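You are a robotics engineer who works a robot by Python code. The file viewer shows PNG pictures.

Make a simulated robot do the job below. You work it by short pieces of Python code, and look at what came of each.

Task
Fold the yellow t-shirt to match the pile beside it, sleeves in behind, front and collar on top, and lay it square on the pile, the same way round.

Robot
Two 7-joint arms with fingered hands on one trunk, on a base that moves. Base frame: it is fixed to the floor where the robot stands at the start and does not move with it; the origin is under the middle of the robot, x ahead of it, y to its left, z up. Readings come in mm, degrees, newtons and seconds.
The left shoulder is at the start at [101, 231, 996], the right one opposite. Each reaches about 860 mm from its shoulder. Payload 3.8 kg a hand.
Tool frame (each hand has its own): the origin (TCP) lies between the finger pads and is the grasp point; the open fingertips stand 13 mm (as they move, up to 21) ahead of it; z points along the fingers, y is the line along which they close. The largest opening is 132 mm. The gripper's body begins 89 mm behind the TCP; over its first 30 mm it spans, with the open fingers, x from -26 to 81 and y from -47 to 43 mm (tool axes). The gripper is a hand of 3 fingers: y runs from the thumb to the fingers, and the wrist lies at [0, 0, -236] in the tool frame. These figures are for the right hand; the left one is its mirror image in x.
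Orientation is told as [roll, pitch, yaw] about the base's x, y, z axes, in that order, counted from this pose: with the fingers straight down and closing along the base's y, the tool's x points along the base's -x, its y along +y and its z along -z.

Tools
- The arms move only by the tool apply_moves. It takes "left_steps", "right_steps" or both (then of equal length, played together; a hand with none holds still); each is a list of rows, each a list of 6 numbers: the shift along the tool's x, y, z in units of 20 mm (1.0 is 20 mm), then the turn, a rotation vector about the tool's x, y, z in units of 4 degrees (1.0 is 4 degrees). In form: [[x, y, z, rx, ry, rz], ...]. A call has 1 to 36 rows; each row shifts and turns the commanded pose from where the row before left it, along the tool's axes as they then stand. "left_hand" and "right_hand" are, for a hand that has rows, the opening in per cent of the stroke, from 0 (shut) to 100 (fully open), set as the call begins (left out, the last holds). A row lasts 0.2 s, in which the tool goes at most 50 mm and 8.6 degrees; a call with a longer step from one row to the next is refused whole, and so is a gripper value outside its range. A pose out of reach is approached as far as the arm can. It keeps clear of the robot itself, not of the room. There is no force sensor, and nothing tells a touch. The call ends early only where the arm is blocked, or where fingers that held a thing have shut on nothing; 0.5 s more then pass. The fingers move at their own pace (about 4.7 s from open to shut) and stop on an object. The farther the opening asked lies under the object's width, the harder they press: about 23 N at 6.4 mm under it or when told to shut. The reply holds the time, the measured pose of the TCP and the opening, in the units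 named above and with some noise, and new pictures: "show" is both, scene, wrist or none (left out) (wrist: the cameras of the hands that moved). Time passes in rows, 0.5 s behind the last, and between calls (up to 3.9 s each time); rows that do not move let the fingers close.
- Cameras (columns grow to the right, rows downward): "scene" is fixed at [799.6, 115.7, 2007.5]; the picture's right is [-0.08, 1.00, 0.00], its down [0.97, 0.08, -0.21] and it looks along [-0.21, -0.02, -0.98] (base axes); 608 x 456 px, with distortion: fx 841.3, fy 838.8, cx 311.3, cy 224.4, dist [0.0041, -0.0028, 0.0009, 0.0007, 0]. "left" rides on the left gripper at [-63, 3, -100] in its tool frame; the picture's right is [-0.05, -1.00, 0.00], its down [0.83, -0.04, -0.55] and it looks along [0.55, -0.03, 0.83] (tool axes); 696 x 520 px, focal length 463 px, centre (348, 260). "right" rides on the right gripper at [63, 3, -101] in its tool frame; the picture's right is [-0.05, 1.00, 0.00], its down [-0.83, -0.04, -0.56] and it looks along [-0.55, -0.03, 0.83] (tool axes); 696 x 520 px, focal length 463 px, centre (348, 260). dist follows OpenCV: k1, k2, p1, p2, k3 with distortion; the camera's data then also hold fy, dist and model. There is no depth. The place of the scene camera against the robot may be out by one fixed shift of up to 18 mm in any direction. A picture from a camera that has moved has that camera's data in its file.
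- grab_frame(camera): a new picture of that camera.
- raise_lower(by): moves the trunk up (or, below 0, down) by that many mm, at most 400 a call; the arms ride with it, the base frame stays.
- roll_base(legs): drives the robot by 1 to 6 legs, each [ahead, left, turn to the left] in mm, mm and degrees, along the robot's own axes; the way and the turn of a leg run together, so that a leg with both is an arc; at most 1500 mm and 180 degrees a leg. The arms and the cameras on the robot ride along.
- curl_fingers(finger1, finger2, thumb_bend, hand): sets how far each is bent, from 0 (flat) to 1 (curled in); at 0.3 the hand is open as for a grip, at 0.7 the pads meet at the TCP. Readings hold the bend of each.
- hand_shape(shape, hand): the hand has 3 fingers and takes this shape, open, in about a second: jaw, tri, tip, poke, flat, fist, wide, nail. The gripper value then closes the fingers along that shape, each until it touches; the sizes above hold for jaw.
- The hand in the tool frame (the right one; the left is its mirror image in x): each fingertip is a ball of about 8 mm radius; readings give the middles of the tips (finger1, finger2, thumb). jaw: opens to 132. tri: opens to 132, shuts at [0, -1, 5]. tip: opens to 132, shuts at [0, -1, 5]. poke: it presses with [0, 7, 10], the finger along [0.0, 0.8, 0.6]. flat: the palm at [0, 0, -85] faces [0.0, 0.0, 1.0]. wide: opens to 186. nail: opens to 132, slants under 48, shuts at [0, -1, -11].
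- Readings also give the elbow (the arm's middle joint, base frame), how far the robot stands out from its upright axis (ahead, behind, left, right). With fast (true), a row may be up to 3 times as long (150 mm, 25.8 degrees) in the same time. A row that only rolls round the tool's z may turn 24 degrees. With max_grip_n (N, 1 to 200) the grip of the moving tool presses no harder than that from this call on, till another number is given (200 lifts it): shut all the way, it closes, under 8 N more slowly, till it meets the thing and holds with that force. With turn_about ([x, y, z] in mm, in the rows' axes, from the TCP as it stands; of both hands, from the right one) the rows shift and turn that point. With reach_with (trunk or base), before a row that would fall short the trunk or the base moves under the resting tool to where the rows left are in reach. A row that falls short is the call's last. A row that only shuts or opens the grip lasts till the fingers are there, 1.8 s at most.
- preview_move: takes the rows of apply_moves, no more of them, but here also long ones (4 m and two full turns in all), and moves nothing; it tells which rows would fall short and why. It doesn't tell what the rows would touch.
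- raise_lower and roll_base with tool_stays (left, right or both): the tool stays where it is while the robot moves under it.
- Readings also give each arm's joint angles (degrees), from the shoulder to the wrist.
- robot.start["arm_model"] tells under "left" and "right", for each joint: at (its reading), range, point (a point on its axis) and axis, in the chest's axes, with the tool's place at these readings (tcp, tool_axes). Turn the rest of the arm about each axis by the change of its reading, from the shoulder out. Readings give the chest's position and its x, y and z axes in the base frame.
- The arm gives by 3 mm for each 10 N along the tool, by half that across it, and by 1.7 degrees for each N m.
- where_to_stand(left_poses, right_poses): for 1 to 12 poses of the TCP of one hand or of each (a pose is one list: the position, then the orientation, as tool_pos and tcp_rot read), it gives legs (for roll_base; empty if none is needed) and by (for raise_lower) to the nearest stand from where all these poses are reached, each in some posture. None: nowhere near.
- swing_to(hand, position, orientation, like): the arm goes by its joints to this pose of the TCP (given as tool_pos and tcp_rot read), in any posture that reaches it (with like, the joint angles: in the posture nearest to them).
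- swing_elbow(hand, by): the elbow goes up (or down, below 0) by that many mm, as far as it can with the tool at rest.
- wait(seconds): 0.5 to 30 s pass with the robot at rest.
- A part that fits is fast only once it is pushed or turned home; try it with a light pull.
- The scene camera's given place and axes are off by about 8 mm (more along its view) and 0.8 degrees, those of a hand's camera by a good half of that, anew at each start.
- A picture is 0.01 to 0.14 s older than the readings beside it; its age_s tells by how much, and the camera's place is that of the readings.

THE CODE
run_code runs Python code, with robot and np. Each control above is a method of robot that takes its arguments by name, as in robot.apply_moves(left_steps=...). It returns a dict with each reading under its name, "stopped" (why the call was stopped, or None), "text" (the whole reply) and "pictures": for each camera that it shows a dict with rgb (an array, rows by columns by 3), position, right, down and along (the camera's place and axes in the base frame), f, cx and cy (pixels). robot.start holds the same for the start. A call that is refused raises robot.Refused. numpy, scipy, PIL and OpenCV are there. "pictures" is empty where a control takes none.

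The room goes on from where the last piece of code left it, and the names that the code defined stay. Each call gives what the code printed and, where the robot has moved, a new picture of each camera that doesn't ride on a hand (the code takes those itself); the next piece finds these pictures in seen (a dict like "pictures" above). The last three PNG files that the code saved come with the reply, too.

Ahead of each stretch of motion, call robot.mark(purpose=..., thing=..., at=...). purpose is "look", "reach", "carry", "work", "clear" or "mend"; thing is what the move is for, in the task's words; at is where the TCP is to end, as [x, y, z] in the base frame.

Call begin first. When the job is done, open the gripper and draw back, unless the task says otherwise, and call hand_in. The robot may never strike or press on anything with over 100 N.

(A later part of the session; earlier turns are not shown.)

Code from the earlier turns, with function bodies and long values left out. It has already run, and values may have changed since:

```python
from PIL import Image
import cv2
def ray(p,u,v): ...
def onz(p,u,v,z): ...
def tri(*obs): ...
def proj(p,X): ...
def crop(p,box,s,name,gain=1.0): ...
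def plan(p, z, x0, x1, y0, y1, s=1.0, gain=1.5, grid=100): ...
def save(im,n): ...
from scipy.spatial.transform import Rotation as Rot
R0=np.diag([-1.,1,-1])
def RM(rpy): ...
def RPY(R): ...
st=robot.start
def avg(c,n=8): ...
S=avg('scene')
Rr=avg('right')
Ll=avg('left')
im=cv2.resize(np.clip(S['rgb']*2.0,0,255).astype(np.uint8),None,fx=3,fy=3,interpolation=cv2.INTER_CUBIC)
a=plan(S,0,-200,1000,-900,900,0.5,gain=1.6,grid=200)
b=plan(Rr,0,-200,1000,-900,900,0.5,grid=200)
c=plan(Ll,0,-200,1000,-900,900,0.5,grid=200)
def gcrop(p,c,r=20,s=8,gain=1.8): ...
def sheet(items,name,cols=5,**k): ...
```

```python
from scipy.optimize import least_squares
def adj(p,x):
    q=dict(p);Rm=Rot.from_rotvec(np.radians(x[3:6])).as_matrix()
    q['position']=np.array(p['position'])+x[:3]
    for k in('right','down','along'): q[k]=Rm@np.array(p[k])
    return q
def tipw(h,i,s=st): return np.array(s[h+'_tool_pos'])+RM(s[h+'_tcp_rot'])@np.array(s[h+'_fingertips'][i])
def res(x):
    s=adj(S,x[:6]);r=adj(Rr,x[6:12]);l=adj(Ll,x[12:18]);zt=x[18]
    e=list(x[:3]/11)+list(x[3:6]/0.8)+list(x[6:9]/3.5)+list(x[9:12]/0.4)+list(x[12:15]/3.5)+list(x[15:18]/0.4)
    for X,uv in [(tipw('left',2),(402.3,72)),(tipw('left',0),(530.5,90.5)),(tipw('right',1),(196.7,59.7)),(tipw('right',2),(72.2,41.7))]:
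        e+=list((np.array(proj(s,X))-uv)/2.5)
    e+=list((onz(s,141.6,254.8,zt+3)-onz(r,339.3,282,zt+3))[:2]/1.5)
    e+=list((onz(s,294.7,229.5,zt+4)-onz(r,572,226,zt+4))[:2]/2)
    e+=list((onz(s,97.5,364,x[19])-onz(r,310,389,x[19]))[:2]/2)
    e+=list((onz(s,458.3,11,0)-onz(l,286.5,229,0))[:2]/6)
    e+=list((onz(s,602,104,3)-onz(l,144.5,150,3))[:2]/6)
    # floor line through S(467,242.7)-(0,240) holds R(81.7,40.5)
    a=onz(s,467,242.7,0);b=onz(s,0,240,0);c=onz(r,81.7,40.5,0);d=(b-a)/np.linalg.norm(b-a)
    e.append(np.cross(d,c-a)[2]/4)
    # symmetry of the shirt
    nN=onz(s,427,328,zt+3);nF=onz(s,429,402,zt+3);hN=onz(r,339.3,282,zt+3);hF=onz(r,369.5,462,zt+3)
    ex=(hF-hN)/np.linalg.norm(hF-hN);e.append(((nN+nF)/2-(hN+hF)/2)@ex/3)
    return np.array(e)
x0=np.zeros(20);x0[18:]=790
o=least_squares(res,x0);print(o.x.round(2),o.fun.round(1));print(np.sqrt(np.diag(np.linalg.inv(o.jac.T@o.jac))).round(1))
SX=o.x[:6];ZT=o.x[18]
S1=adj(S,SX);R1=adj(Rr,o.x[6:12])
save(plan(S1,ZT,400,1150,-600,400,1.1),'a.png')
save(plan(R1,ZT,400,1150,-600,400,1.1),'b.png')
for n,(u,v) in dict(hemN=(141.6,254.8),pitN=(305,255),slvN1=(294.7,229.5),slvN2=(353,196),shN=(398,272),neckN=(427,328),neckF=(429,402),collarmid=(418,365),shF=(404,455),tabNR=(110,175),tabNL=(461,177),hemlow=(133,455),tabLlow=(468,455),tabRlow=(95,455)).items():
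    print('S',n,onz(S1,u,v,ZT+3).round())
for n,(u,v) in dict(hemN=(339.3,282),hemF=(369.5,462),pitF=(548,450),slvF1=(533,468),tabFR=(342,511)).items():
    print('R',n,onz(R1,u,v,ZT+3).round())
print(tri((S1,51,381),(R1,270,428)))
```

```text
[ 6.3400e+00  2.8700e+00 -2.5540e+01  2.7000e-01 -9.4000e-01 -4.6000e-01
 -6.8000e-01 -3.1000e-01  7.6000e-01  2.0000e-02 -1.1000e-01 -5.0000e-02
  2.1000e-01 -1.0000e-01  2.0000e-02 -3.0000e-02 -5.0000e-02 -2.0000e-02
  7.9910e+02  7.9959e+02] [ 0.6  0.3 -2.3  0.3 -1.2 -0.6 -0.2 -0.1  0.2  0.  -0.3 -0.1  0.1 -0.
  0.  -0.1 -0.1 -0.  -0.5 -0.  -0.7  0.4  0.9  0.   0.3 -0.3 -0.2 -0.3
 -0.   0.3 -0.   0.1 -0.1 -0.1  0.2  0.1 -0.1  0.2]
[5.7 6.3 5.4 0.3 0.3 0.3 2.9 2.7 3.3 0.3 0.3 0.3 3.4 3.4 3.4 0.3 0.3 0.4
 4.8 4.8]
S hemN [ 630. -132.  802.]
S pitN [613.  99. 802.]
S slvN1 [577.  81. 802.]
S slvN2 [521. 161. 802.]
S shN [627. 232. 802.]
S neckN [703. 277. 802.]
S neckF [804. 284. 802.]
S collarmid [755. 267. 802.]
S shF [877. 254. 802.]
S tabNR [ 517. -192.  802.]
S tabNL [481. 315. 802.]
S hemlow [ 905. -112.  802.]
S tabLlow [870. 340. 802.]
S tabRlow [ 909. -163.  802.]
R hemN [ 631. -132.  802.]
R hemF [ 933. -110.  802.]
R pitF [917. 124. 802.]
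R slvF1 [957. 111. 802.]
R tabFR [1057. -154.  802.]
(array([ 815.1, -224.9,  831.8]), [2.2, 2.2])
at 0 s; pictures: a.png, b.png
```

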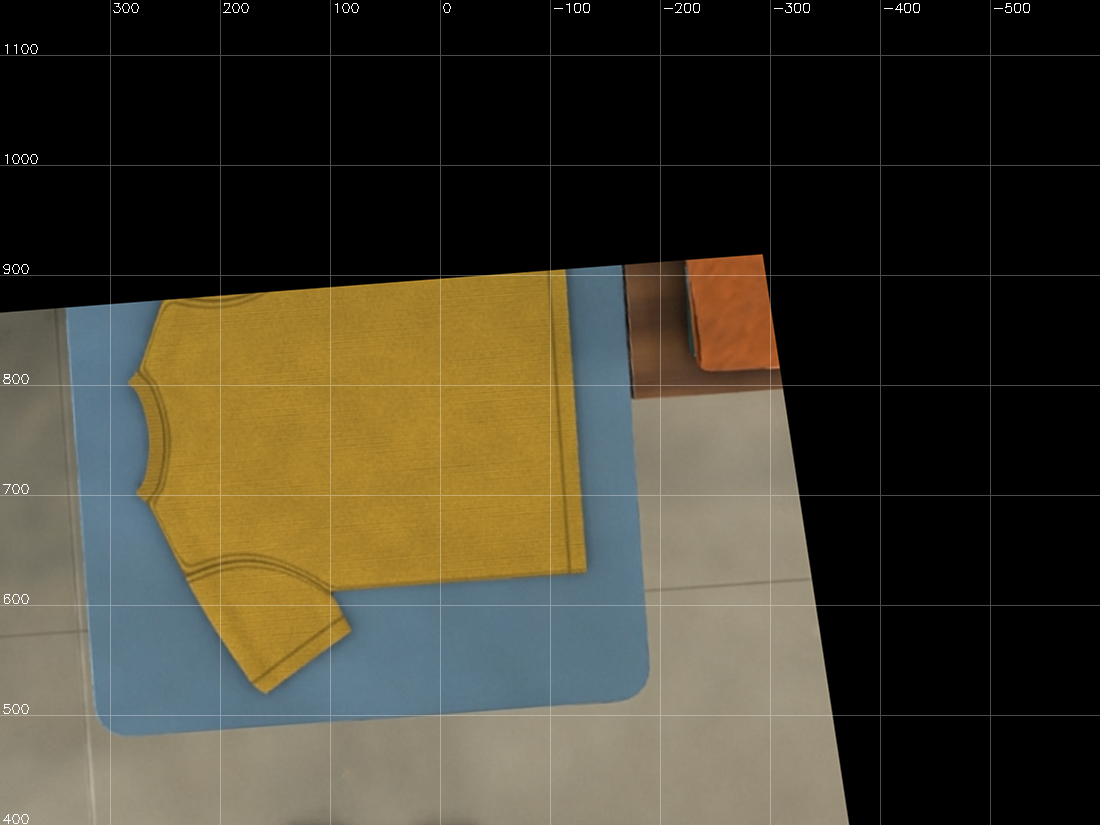

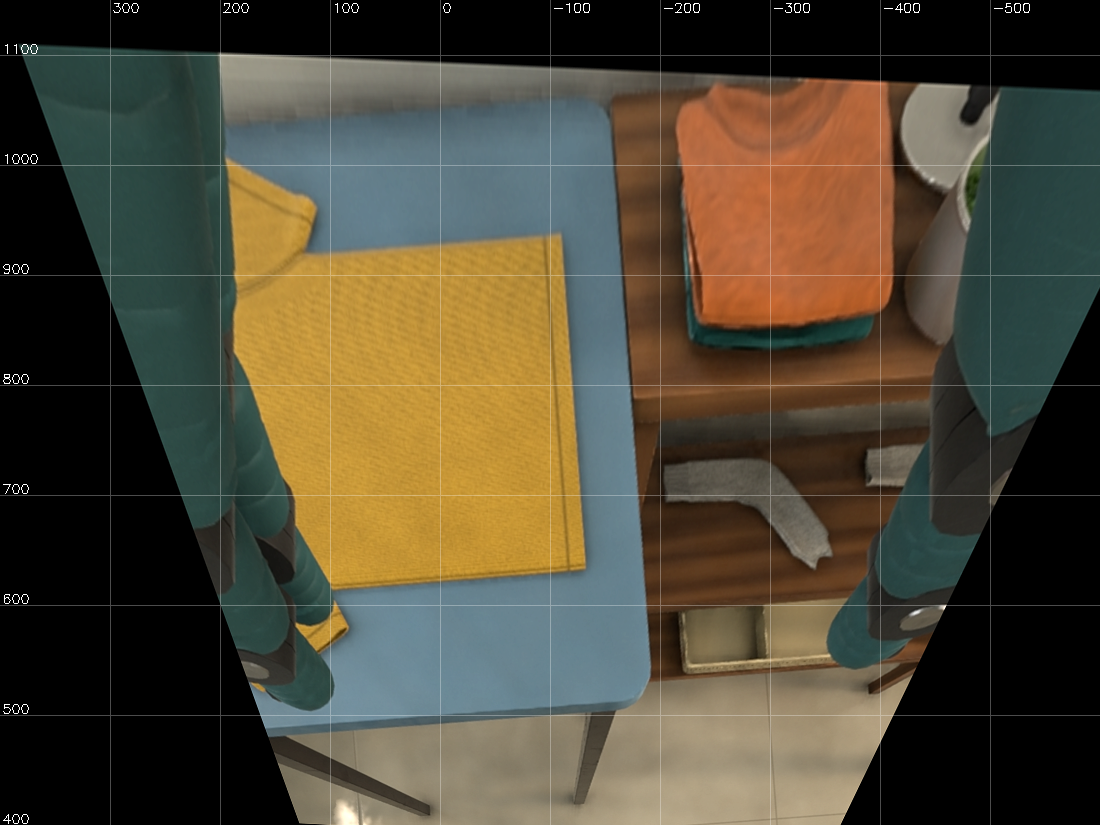

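```python
TH=4.17
EX=np.array([np.cos(np.radians(TH)),np.sin(np.radians(TH)),0]);EY=np.array([-EX[1],EX[0],0]);EZ=np.array([0,0,1.])
H0=np.array([782.,-121,0])
def W(u,v,h=0): return H0+u*EX+v*EY+(ZT+h)*EZ
def UV(p): d=np.array(p,float)-H0; return np.array([d@EX,d@EY,d[2]-ZT])
def pose(p,rpy): return [float(x) for x in list(p)+list(rpy)]
def wts(L,R):
    k={}
    if L:k['left_poses']=L
    if R:k['right_poses']=R
    r=robot.where_to_stand(**k); print(r['text'][:400])
Y=90+TH
nearL=[pose(W(-205,262,15),[0,0,Y+25]),pose(W(-205,262,100),[0,0,Y+25]),pose(W(-85,262,130),[0,0,Y]),pose(W(35,262,20),[0,0,Y-25])]
nearR=[pose(W(-145,20,15),[0,0,Y]),pose(W(-145,20,100),[0,0,Y]),pose(W(-85,20,70),[0,0,Y]),pose(W(-25,20,20),[0,0,Y])]
farL=[pose(W(205,262,15),[0,0,Y-25]),pose(W(205,262,60),[0,0,Y-25]),pose(W(85,262,130),[0,0,Y]),pose(W(-35,262,20),[0,0,Y+25])]
farR=[pose(W(145,20,15),[0,0,Y]),pose(W(145,20,60),[0,0,Y]),pose(W(85,20,70),[0,0,Y]),pose(W(25,20,20),[0,0,Y])]
wts(nearL,nearR);wts(farL,farR);wts(nearL+farL,nearR+farR)
hemL=[pose(W(55,8,15),[0,0,TH]),pose(W(55,200,200),[0,0,TH]),pose(W(55,385,25),[0,0,TH])]
hemR=[pose(W(-55,8,15),[0,0,TH]),pose(W(-55,200,200),[0,0,TH]),pose(W(-55,385,25),[0,0,TH])]
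wts(hemL,hemR)
print(robot.where_to_stand.__doc__)
```

```text
legs: [[225.0, 0.0, 0.0]]
by: 0.0
legs: None
by: None
legs: None
by: None
legs: None
by: None
None
at 0 s; pictures: scene
```

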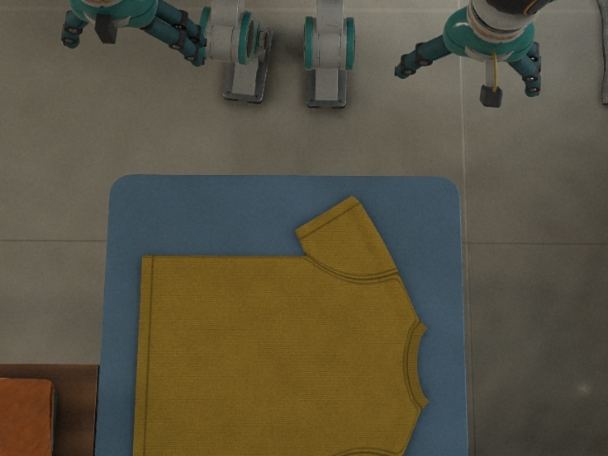

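```python
def wq(L=None,R=None):
    k={}
    if L:k['left_poses']=L
    if R:k['right_poses']=R
    r=robot.where_to_stand(**k); return r['legs'],r['by']
for x in (800,850,900,930,960,990,1020):
    print(x,'L vert',wq(L=[pose([x,160,814],[0,0,94])]),'R vert',wq(R=[pose([x,-90,814],[0,0,94])]),'L p20',wq(L=[pose([x,160,814],[0,-20,0])]),'L p40',wq(L=[pose([x,160,814],[0,-40,0])]))
print(RM([0,-20,0]))
```

```text
800 L vert ([[225.0, 0.0, 0.0]], 0.0) R vert ([[225.0, 0.0, 0.0]], 0.0) L p20 ([[150.0, 0.0, 0.0]], 0.0) L p40 ([[75.0, 0.0, 0.0]], 0.0)
850 L vert ([[225.0, 0.0, 0.0], [0.0, 0.0, -15.0]], 0.0) R vert ([[225.0, 0.0, 0.0], [0.0, 0.0, 15.0]], 0.0) L p20 ([[225.0, 0.0, 0.0]], 0.0) L p40 ([[150.0, 0.0, 0.0]], 0.0)
900 L vert ([[225.0, 0.0, 0.0], [0.0, 0.0, -30.0]], 0.0) R vert ([[225.0, 0.0, 0.0], [0.0, 0.0, 30.0]], 0.0) L p20 ([[225.0, 0.0, 0.0]], 0.0) L p40 ([[150.0, -75.0, 0.0]], 0.0)
930 L vert ([[225.0, 0.0, 0.0], [0.0, 0.0, -30.0]], 0.0) R vert ([[225.0, 75.0, 0.0], [0.0, 0.0, 30.0]], 0.0) L p20 ([[225.0, 0.0, 0.0], [0.0, 0.0, -15.0]], 0.0) L p40 ([[225.0, 0.0, 0.0]], 0.0)
960 L vert ([[225.0, 75.0, 0.0], [0.0, 0.0, -60.0]], 0.0) R vert ([[225.0, 0.0, 0.0], [0.0, 0.0, 60.0]], 0.0) L p20 ([[225.0, 0.0, 0.0], [0.0, 0.0, -15.0]], 0.0) L p40 ([[225.0, 0.0, 0.0]], 0.0)
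990 L vert ([[225.0, 75.0, 0.0], [0.0, 0.0, -60.0]], 0.0) R vert ([[225.0, -75.0, 0.0], [0.0, 0.0, 60.0]], 0.0) L p20 ([[225.0, 0.0, 0.0], [0.0, 0.0, -30.0]], 0.0) L p40 ([[225.0, -75.0, 0.0]], -100.0)
1020 L vert ([[225.0, 75.0, 0.0], [0.0, 0.0, -60.0]], 0.0) R vert ([[225.0, -75.0, 0.0], [0.0, 0.0, 60.0]], 0.0) L p20 ([[225.0, 0.0, 0.0], [0.0, 0.0, -30.0]], 0.0) L p40 ([[225.0, 0.0, 0.0], [0.0, 0.0, -15.0]], 0.0)
[[-0.93969262  0.          0.34202014]
 [ 0.          1.          0.        ]
 [-0.34202014  0.         -0.93969262]]
at 0 s; pictures: scene
```

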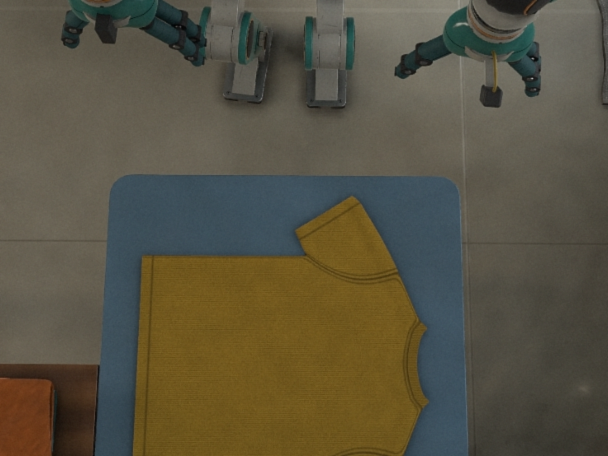

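```python
def rows_to(p0,R0_,p1,R1_):
    d=R0_.T@(np.array(p1)-np.array(p0))/20
    w=np.degrees(Rot.from_matrix(R0_.T@R1_).as_rotvec())/4
    return [float(x) for x in list(d)+list(w)]
pl=np.array(st['left_tool_pos']);Rl=RM(st['left_tcp_rot'])
for x in (600,650,680,700,730):
    r=robot.preview_move(left_steps=[rows_to(pl,Rl,[x,200,814],RM([0,0,94]))])
    print(x,r['text'][:600])
L1=adj(Ll,o.x[12:18])
print('knee L',tri((S1,328,69),(L1,437,178)))
print('toe',onz(S1,326,107,10),onz(L1,408,138,10))
crop(Ll,(380,120,696,520),3,'a.png',1.6)
```

```text
600 every row is in reach
left fingertips at the last pose, as now bent (base frame): [[525.0, 207.0, 809.0], [527.0, 183.0, 809.0], [675.0, 205.0, 810.0]]
650 every row is in reach
left fingertips at the last pose, as now bent (base frame): [[575.0, 207.0, 809.0], [577.0, 183.0, 809.0], [725.0, 205.0, 810.0]]
680 every row is in reach
left fingertips at the last pose, as now bent (base frame): [[605.0, 207.0, 809.0], [607.0, 183.0, 809.0], [755.0, 205.0, 810.0]]
700 every row is in reach
left fingertips at the last pose, as now bent (base frame): [[625.0, 207.0, 809.0], [627.0, 183.0, 809.0], [775.0, 205.0, 810.0]]
730 left hand would fall short: row 1 (row 1: the arm is stretched; short by 6.0 mm and 1.0 degrees; the last pose is in reach with the trunk moved by -50.0 mm; with reach_with the robot looks for a place from which the rows are in reach)
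left fingertips at the last pose, as now bent (base frame): [[655.0, 207.0, 809.0], [657.0, 183.0, 809.0], [805.0, 205.0, 810.0]]
knee L (array([177.4, 108.5, 418.5]), [1.9, 1.9])
toe [110.18953968 108.35325884  10.        ] [112.54403154 107.76871504  10.        ]
at 0 s; pictures: scene, a.png
```

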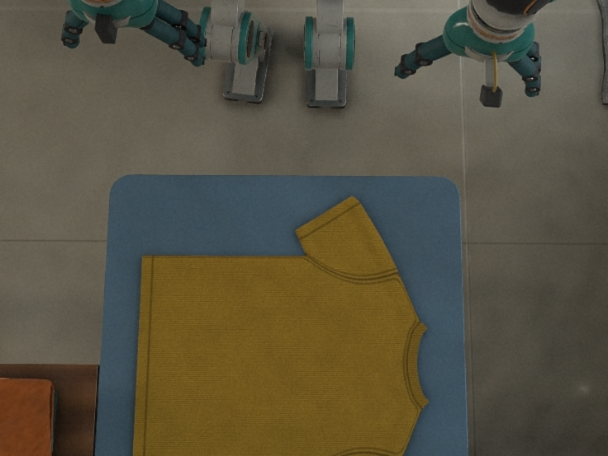

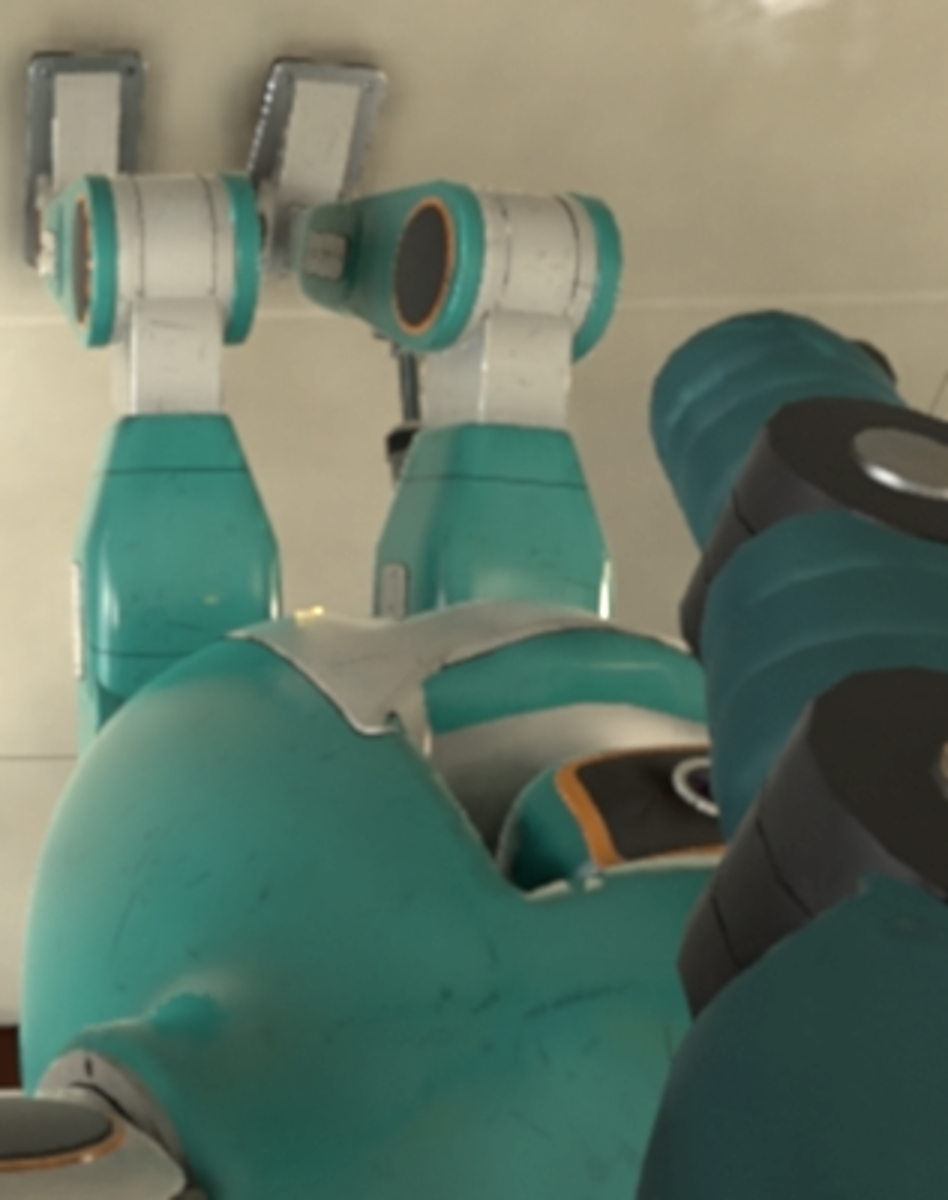

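```python
b=W(-620,125);print(b)
robot.mark(purpose='reach',thing='yellow t-shirt, near sleeve and hem corner',at=[float(x) for x in W(-205,262,15)])
r=robot.roll_base(legs=[[float(b[0]-2.4),float(b[1]-2.9),4.2]])
print(r['text'])
last=r
Ra=avg('right');La=avg('left');Sa=avg('scene')
save(np.clip(Ra['rgb']*1.5,0,255).astype(np.uint8),'a.png');save(np.clip(La['rgb']*1.5,0,255).astype(np.uint8),'b.png')
save(plan(Ra,ZT,400,1150,-600,400,1.1),'c.png')
print(robot.grab_frame(camera='right').keys())
```

```text
[154.55183417 -41.41483058 799.10076661]
clock: 1.8
left_tool_pos: [564.3, 263.8, 1064.7]
left_tcp_rot: [0.2, -0.2, 4.0]
left_gripper_width: 131.9
left_shape: jaw
left_bend: [0.3, 0.3, 0.3]
left_fingertips: [[-11.7, 73.7, 5.8], [12.6, 73.7, 4.3], [0.1, -74.9, 3.9]]
left_joint angles: [166.2, 85.8, -90.4, 98.2, -54.8, 115.3, -37.4]
left_elbow: [371.9, 443.9, 1159.0]
right_tool_pos: [582.0, -120.1, 1064.2]
right_tcp_rot: [-0.3, -0.1, 4.4]
right_gripper_width: 131.9
right_shape: jaw
right_bend: [0.3, 0.3, 0.3]
right_fingertips: [[11.8, 73.8, 4.9], [-11.9, 73.9, 4.9], [0.0, -74.9, 4.2]]
right_joint angles: [161.4, 64.2, -80.5, 96.2, 129.5, -108.5, -16.9]
right_elbow: [499.1, -384.1, 1188.9]
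trunk travel left (down, up): [-274.0, 207.0]
robot x, y, heading: [149.4, -41.7, 4.1]
stands out: [520.0, 290.0, 540.0, 440.0]
chest position: [212.1, -34.3, 977.9]
chest axes: [[0.8268, 0.0592, -0.5594], [-0.0713, 0.9975, 0.0001], [0.558, 0.0398, 0.8289]]
dict_keys(['stopped', 'text', 'taken', 'pictures'])
at 2 s; pictures: scene, a.png, b.png, c.png
```

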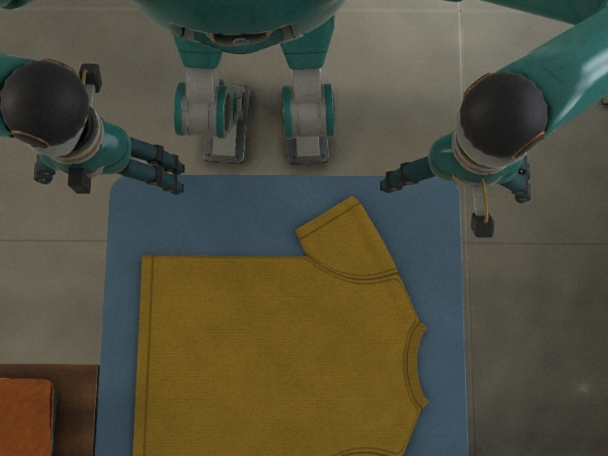

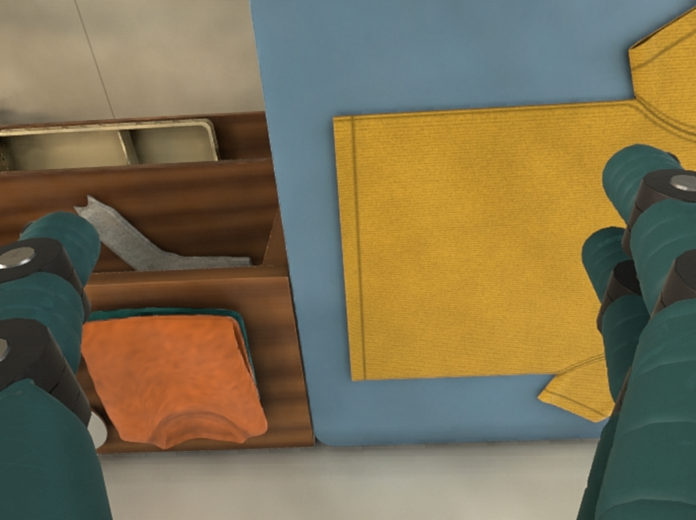

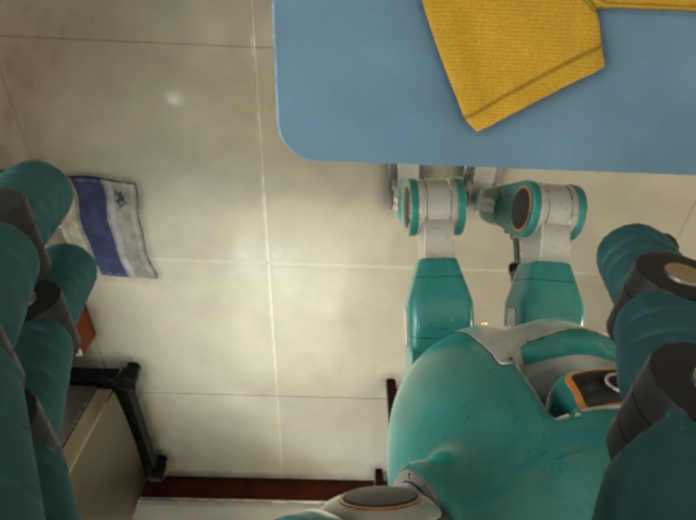

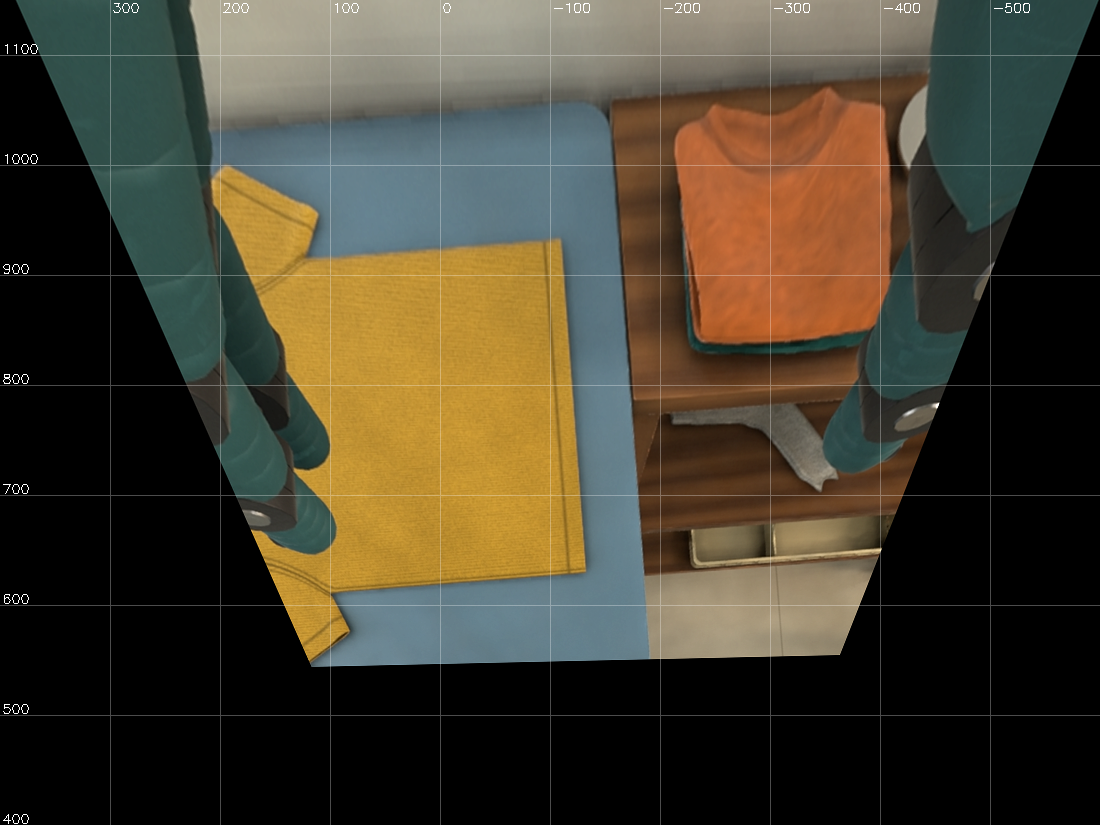

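```python
sheet([(Ra,(333.5,117)),(Ra,(352,380)),(Ra,(629,49)),(Ra,(538,397)),(Ra,(635,98)),
       (La,(477,131)),(La,(604,66)),(La,(598,9)),(Ra,(555,374)),(Ra,(288,277)),
       (S,(353,196)),(Ra,(243,443)),(Rr,(283,516)),(Ra,(235,318)),(Rr,(270,428))],'a.png',r=16,s=8,gain=1.4)
crop(Ra,(70,290,300,470),5,'b.png',1.5)
```

```text
at 2 s; pictures: a.png, b.png
```

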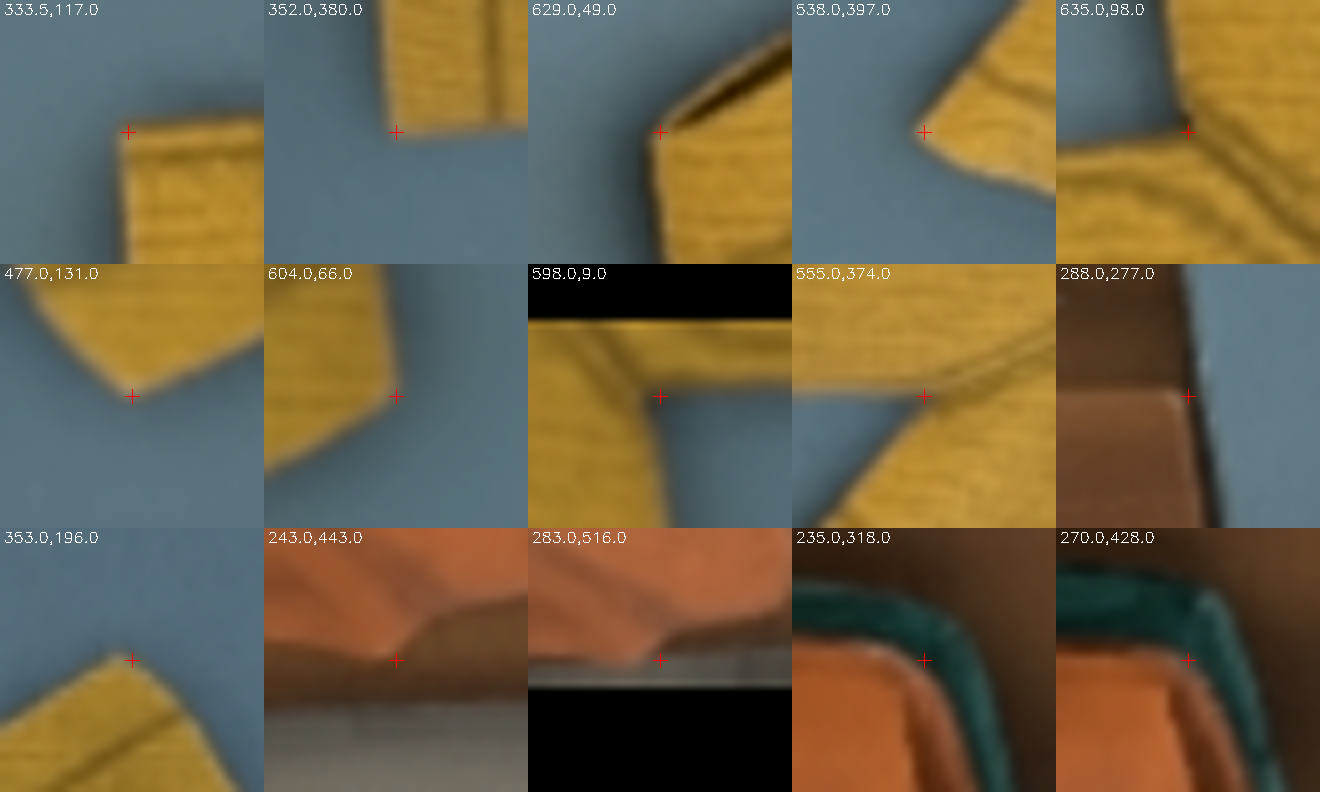

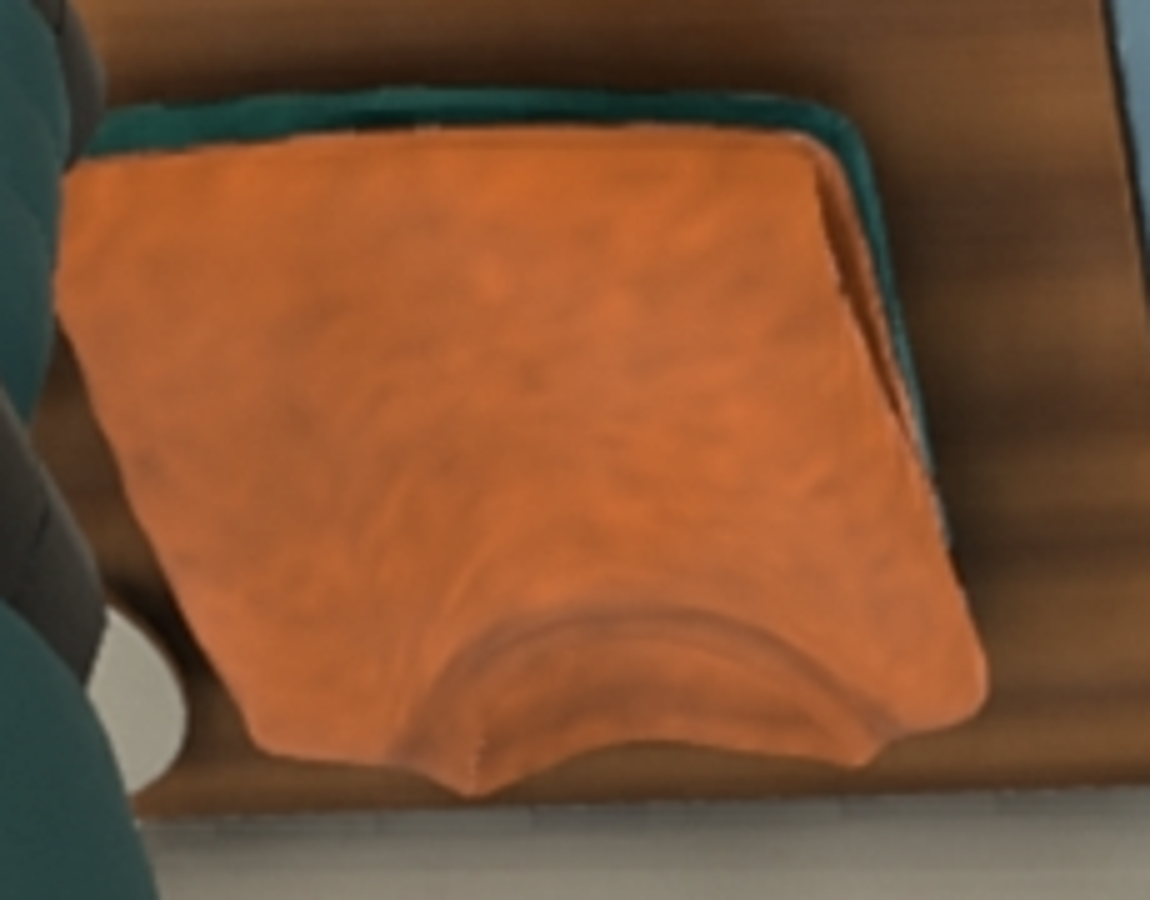

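```python
for n,obs in dict(hemN=[(Ra,332.5,115.8),(Rr,339.3,282)],hemF=[(Ra,351.5,380.5),(Rr,369.5,462)],slvF1=[(Ra,537,397),(Rr,533,468)],slvN1=[(Ra,628,49),(Rr,572,226)],slvN1LR=[(Ra,628,49),(La,604.3,66.5)],pitLR=[(Ra,634.5,97.5),(La,596,8)],shelf=[(Ra,287,276),(Rr,310,389)],collar=[(Ra,241.5,443),(Rr,279.5,516.5)],pilec=[(Ra,232,318.5),(Rr,267.5,429)],N2=[(La,477,131.5),(S1,351.5,195)]).items():
    X,e=tri(*obs);print(n,X,e,UV(X).round(1))
def planuv(p,h,u0,u1,v0,v1,s=2.0,gain=1.5,grid=50):
    us=np.arange(u1,u0,-1/s);vs=np.arange(v1,v0,-1/s)
    V,U=np.meshgrid(vs,us)
    D=H0+U[...,None]*EX+V[...,None]*EY+(ZT+h)*EZ-np.array(p['position'])
    zz=D@p['along'];a=(D@p['right'])/zz;b=(D@p['down'])/zz
    if 'dist' in p:
        k1,k2,p1,p2,k3=p['dist'];r2=a*a+b*b;f=1+k1*r2+k2*r2*r2
        a,b=a*f+2*p1*a*b+p2*(r2+2*a*a),b*f+p1*(r2+2*b*b)+2*p2*a*b
    u=p['cx']+p['f']*a;v=p['cy']+p.get('fy',p['f'])*b
    u[zz<=0]=-10
    im=cv2.remap(p['rgb'],u.astype(np.float32),v.astype(np.float32),cv2.INTER_CUBIC)
    im=np.clip(im*float(gain),0,255).astype(np.uint8)
    if grid:
      ov=im.copy()
      for x in range(int(np.ceil(u0/grid)*grid),int(u1),grid):
        r=int(round((u1-x)*s));cv2.line(ov,(0,r),(im.shape[1],r),(255,255,255),1)
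        for m in(im,ov):cv2.putText(m,str(x),(2,r-2),0,0.45,(255,255,255),1)
      for y in range(int(np.ceil(v0/grid)*grid),int(v1),grid):
        c=int(round((v1-y)*s));cv2.line(ov,(c,0),(c,im.shape[0]),(255,255,255),1)
        for m in(im,ov):cv2.putText(m,str(y),(c+2,12),0,0.45,(255,255,255),1)
      im=cv2.addWeighted(im,0.72,ov,0.28,0)
    return im
save(np.hstack([planuv(Ra,30,-20,300,-330,-50,2.4),planuv(Rr,30,-20,300,-330,-50,2.4)]),'a.png')
save(planuv(Ra,3,-300,300,-100,450,1.6),'b.png')
save(np.hstack([planuv(La,3,-300,0,100,450,1.8),planuv(adj(Sa,SX),3,-300,0,100,450,1.8)]),'c.png')
```

```text
hemN [ 628.4 -131.7  803.8] [0.4, 0.4] [-154.     0.5    4.7]
hemF [ 929.5 -109.3  802.6] [0.2, 0.2] [148.    0.9   3.5]
slvF1 [952.9 109.9 802. ] [0.7, 0.7] [187.2 217.9   2.9]
slvN1 [575.7  79.6 804.1] [0.2, 0.2] [-191.2  215.1    5. ]
slvN1LR [577.6  78.7 804.4] [2.1, 2.1] [-189.3  214.     5.3]
pitLR [612.6  98.3 800.1] [2.5, 2.5] [-153.  231.    1.]
shelf [ 786.9 -175.8  798.5] [0.4, 0.4] [  0.9 -55.   -0.6]
collar [1009.8 -237.4  830.4] [0.5, 0.5] [ 218.7 -132.7   31.3]
pilec [ 812.9 -224.9  832.6] [0.6, 0.6] [  23.3 -105.9   33.5]
N2 [522.1 158.6 808.1] [0.6, 0.6] [-238.9  297.8    9. ]
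at 2 s; pictures: a.png, b.png, c.png
```

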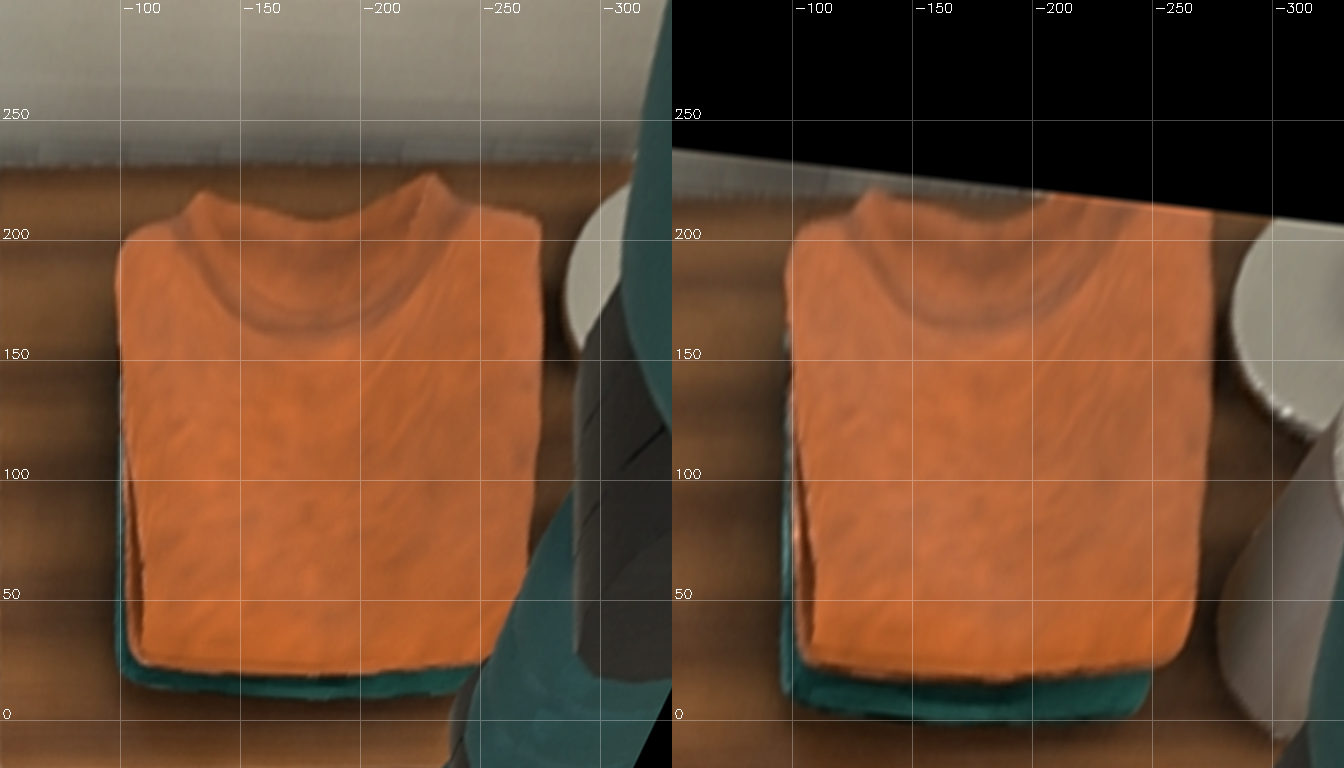

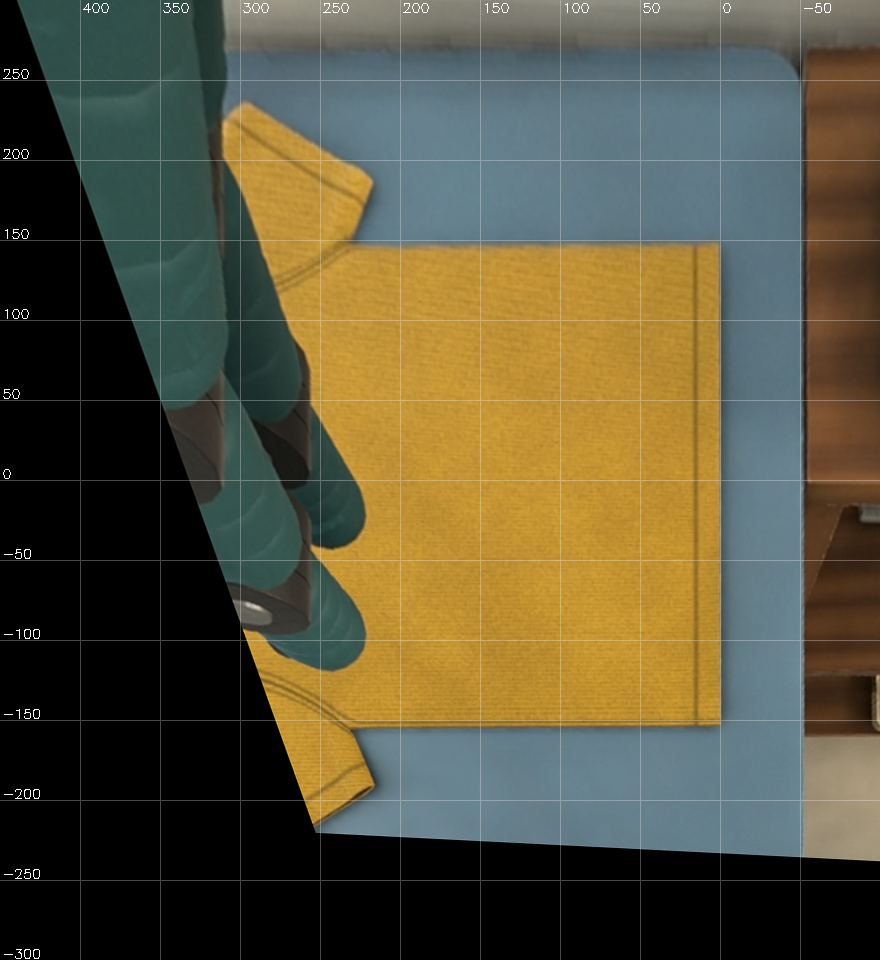

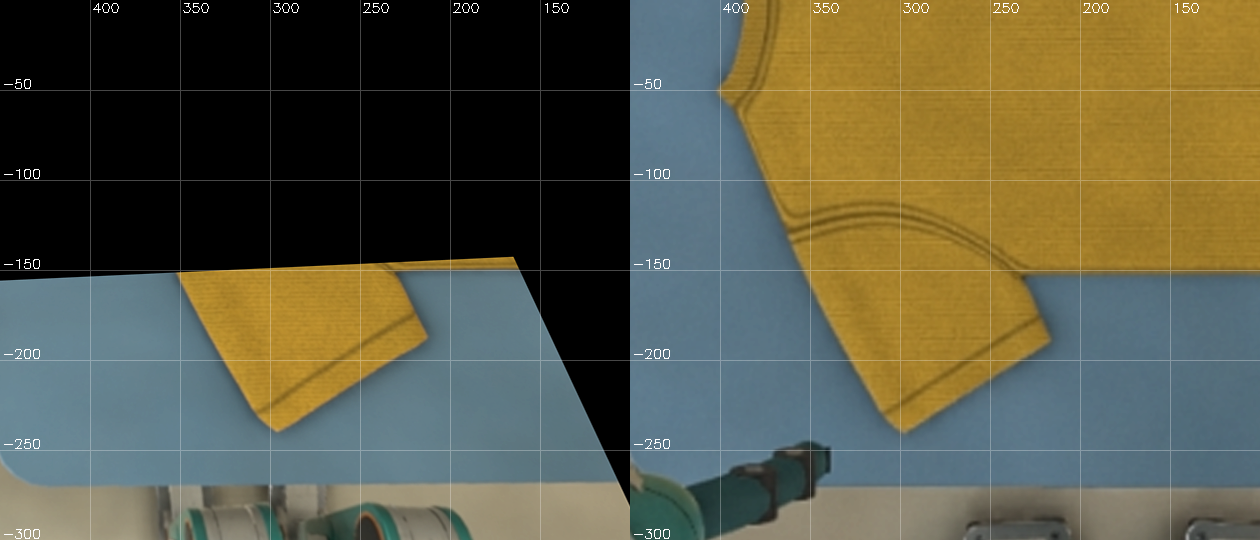

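```python
from scipy.spatial.transform import Slerp
cmd={}
def sync(r,hands=('left','right')):
    for h in hands: cmd[h]=(np.array(r[h+'_tool_pos'],float),RM(r[h+'_tcp_rot']))
sync(last)
def ori(yaw,tilt=0,lean=0):
    # yaw in the table frame; tilt about tool x, lean about tool y
    return RM([0,0,yaw+TH])@Rot.from_rotvec(np.radians([tilt,0,0])).as_matrix()@Rot.from_rotvec(np.radians([0,lean,0])).as_matrix()
def prof(n,a=0.25):
    t=(np.arange(n)+.5)/n;v=np.minimum(1,np.minimum(t,1-t)/a) if a>0 else np.ones(n)
    return np.cumsum(v)/v.sum()
def line(a,b,n,acc=0.25):
    sl=Slerp([0,1],Rot.from_matrix([a[1],b[1]]))
    return [(a[0]+(b[0]-a[0])*s,sl(min(s,1)).as_matrix()) for s in prof(n,acc)]
def mkrows(h,path):
    p,R=cmd[h];rows=[]
    for q,Q in path: rows.append(rows_to(p,R,q,Q));p,R=q,Q
    return rows
def chk(rows):
    a=np.array(rows);return round(np.linalg.norm(a[:,:3],axis=1).max()*20,1),round(np.linalg.norm(a[:,3:],axis=1).max()*4,1)
def pv(L=None,R=None):
    k={}
    if L:k['left_steps']=mkrows('left',L);print('L',len(L),chk(k['left_steps']))
    if R:k['right_steps']=mkrows('right',R);print('R',len(R),chk(k['right_steps']))
    t=robot.preview_move(**k)['text'];print(t[:700]);return 'every row is in reach' in t
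def rep(r):
    for h in('left','right'):
        p=np.array(r[h+'_tool_pos']);e=np.degrees(Rot.from_matrix(RM(r[h+'_tcp_rot'])@cmd[h][1].T).as_rotvec())
        print(h,'uvh',UV(p).round(1),'err',(UV(p)-UV(cmd[h][0])).round(1),e.round(1),'w',r[h+'_gripper_width'],'tips',r[h+'_fingertips'],'j',r[h+'_joint angles'])
    print('t',r['clock'],'stopped',r['stopped'],'chest',r['chest position'])
def go(L=None,R=None,lh=None,rh=None,**kw):
    global last
    k=dict(kw)
    if L:k['left_steps']=mkrows('left',L)
    if R:k['right_steps']=mkrows('right',R)
    if lh is not None:k['left_hand']=lh
    if rh is not None:k['right_hand']=rh
    r=robot.apply_moves(**k);last=r
    if L:cmd['left']=L[-1]
    if R:cmd['right']=R[-1]
    rep(r)
    if r['stopped']: print(r['text'])
    return r
def pct(mm): return mm/132*100
def snap(g=1.5):
    global Lp,Rp,Sp
    Lp=avg('left',4);Rp=avg('right',4);Sp=adj(avg('scene',4),SX)
    save(np.clip(np.hstack([Lp['rgb'],Rp['rgb']])*g,0,255).astype(np.uint8),'a.png')
fl=lambda p:[float(x) for x in p]
gL=(W(-205,270.6,50),ori(90+30.5));gR=(W(-138,22,50),ori(90))
L=line(cmd['left'],gL,20,0.2);R=line(cmd['right'],gR,20,0.2)
if pv(L,R):
    robot.mark(purpose='reach',thing='yellow t-shirt, near sleeve and hem corner',at=fl(W(-205,270.6,18)))
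    go(L,R,pct(28),pct(28));snap()
```

```text
L 20 (np.float64(15.7), np.float64(7.5))
R 20 (np.float64(14.0), np.float64(5.6))
every row is in reach
left fingertips at the last pose, as now bent (base frame): [[489.0, 102.0, 844.0], [503.0, 83.0, 844.0], [619.0, 177.0, 845.0]]
right fingertips at the last pose, as now bent (base frame): [[570.0, -126.0, 844.0], [568.0, -102.0, 844.0], [717.0, -103.0, 845.0]]
left uvh [-205.   271.2   49.8] err [-0.   0.6 -0.2] [-0.1 -0.1  0. ] w 26.0 tips [[-12.4, 21.4, 5.4], [11.4, 22.4, 5.1], [-0.2, -23.1, 5.0]] j [150.1, 74.3, -99.0, 125.6, -66.8, 78.8, 107.8]
right uvh [-136.9   22.5   50.5] err [1.1 0.5 0.5] [-0.1 -0.1 -0.1] w 27.9 tips [[12.9, 20.9, 5.0], [-12.1, 20.6, 5.0], [0.3, -23.3, 4.5]] j [130.3, 62.7, -75.9, 108.4, 105.1, -92.8, -104.6]
t 6.1 stopped None chest [212.3, -34.4, 977.9]
at 6 s; pictures: scene, a.png
```

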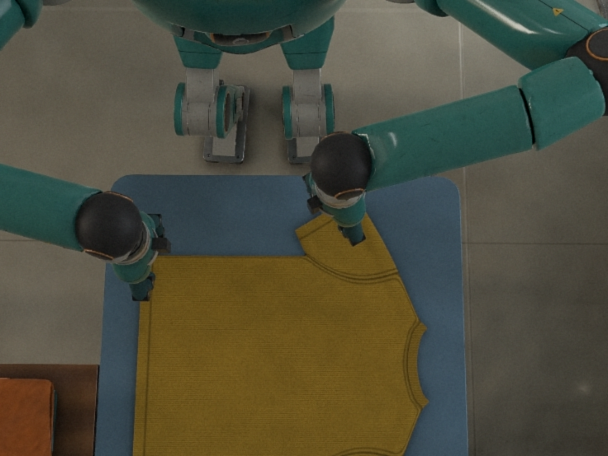

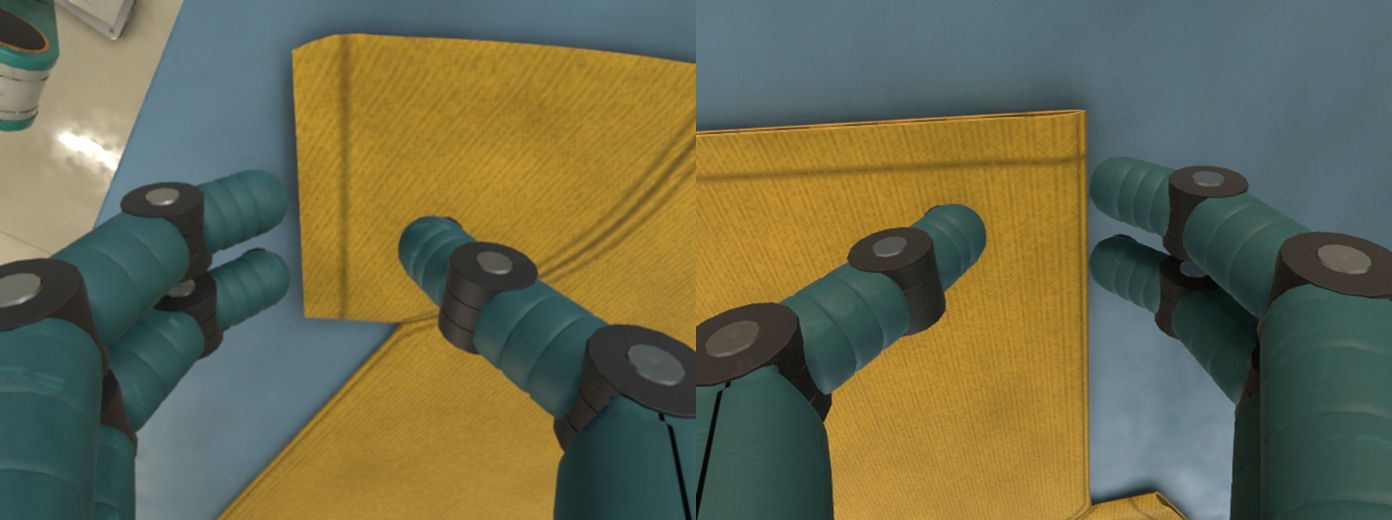

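```python
sheet([(Rp,(389,111)),(Lp,(293,50)),(Lp,(305,317)),(Lp,(399,324)),(Rp,(394,506))],'b.png',r=16,s=8,gain=1.4)
for n,obs in dict(hemN=[(Ra,332.5,115.8),(Rp,389,111)],N2=[(La,477,131.5),(Lp,293,50)],N1=[(La,604.3,66.5),(Lp,305,317)],pit=[(La,596,8),(Lp,399,324)],pitR=[(Ra,634.5,97.5),(Rp,394,506)]).items():
    X,e=tri(*obs);print(n,X,e,UV(X).round(1))
def tipsuv(im,h,r,u1,v1,s):
    for i in range(3):
        q=UV(tipw(h,i,r));cv2.circle(im,(int((v1-q[1])*s),int((u1-q[0])*s)),int(8*s),(255,0,0),1)
    return im
save(np.hstack([tipsuv(planuv(Lp,4,-280,-100,180,360,3.3),'left',last,-100,360,3.3),tipsuv(planuv(Rp,4,-230,-50,-50,130,3.3),'right',last,-50,130,3.3)]),'c.png')
```

```text
hemN [ 631.  -130.4  800.2] [2.4, 2.4] [-151.3    1.6    1.1]
N2 [521.  155.5 801. ] [0.8, 0.8] [-240.2  294.7    1.9]
N1 [579.8  79.1 808.8] [1.3, 1.3] [-187.1  214.3    9.7]
pit [614.6  97.1 804. ] [2.2, 2.2] [-151.1  229.7    4.9]
pitR [612.2  99.  802.5] [2.8, 2.8] [-153.4  231.8    3.4]
at 6 s; pictures: b.png, c.png
```

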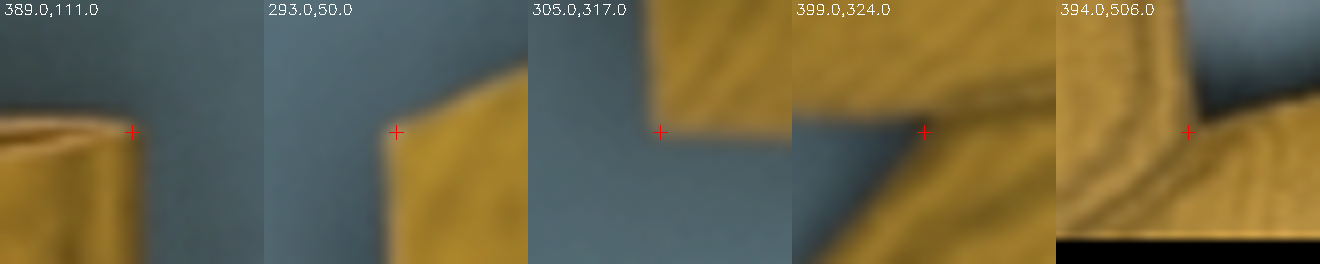

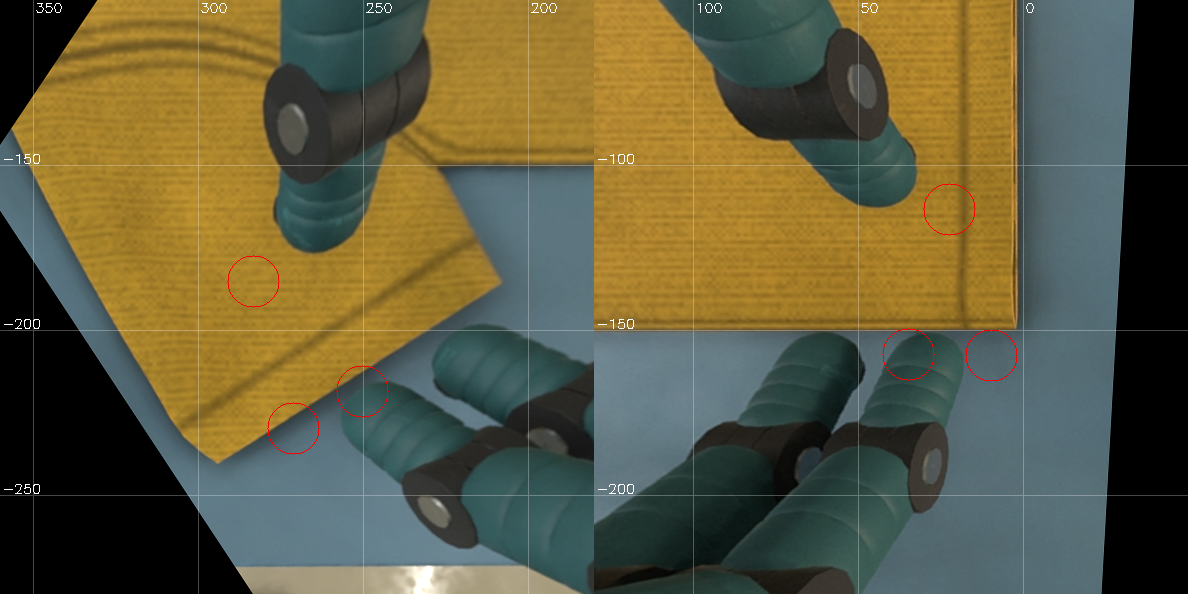

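```python
gL=(W(-205,270.6,13.5),ori(90+30.5));gR=(W(-136.5,24,13.5),ori(90))
go(line(cmd['left'],gL,6,0.4),line(cmd['right'],gR,6,0.4));snap()
def meas(h,n=8):
    c=np.array([-63,3,-100.]) if h=='left' else np.array([63,3,-101.])
    ps=np.array([robot.grab_frame(camera=h)['pictures'][h]['position'] for i in range(n)])
    return ps.mean(0),ps.std(0)
print(meas('left'),meas('right'))
```

```text
left uvh [-204.6  271.6   16.6] err [0.4 1.  3.1] [ 0.1 -0.5  0.1] w 27.6 tips [[-12.4, 21.4, 5.4], [11.4, 22.4, 5.1], [-0.4, -21.7, 3.0]] j [146.2, 73.5, -100.5, 127.5, -72.1, 75.3, 109.9]
right uvh [-135.9   24.    16.5] err [0.6 0.  3. ] [ 0.  -0.5 -0.3] w 29.1 tips [[12.9, 20.9, 5.0], [-12.1, 20.6, 5.0], [-0.1, -21.2, 2.9]] j [127.4, 62.1, -78.1, 109.9, 101.5, -89.0, -103.6]
t 7.7 stopped None chest [211.5, -34.3, 978.4]
(array([518.3, 184.4, 915.7]), array([1.13686838e-13, 2.84217094e-14, 1.13686838e-13])) (array([ 646.1, -168.8,  916.4]), array([0.00000000e+00, 2.84217094e-14, 1.13686838e-13]))
at 8 s; pictures: scene, a.png
```

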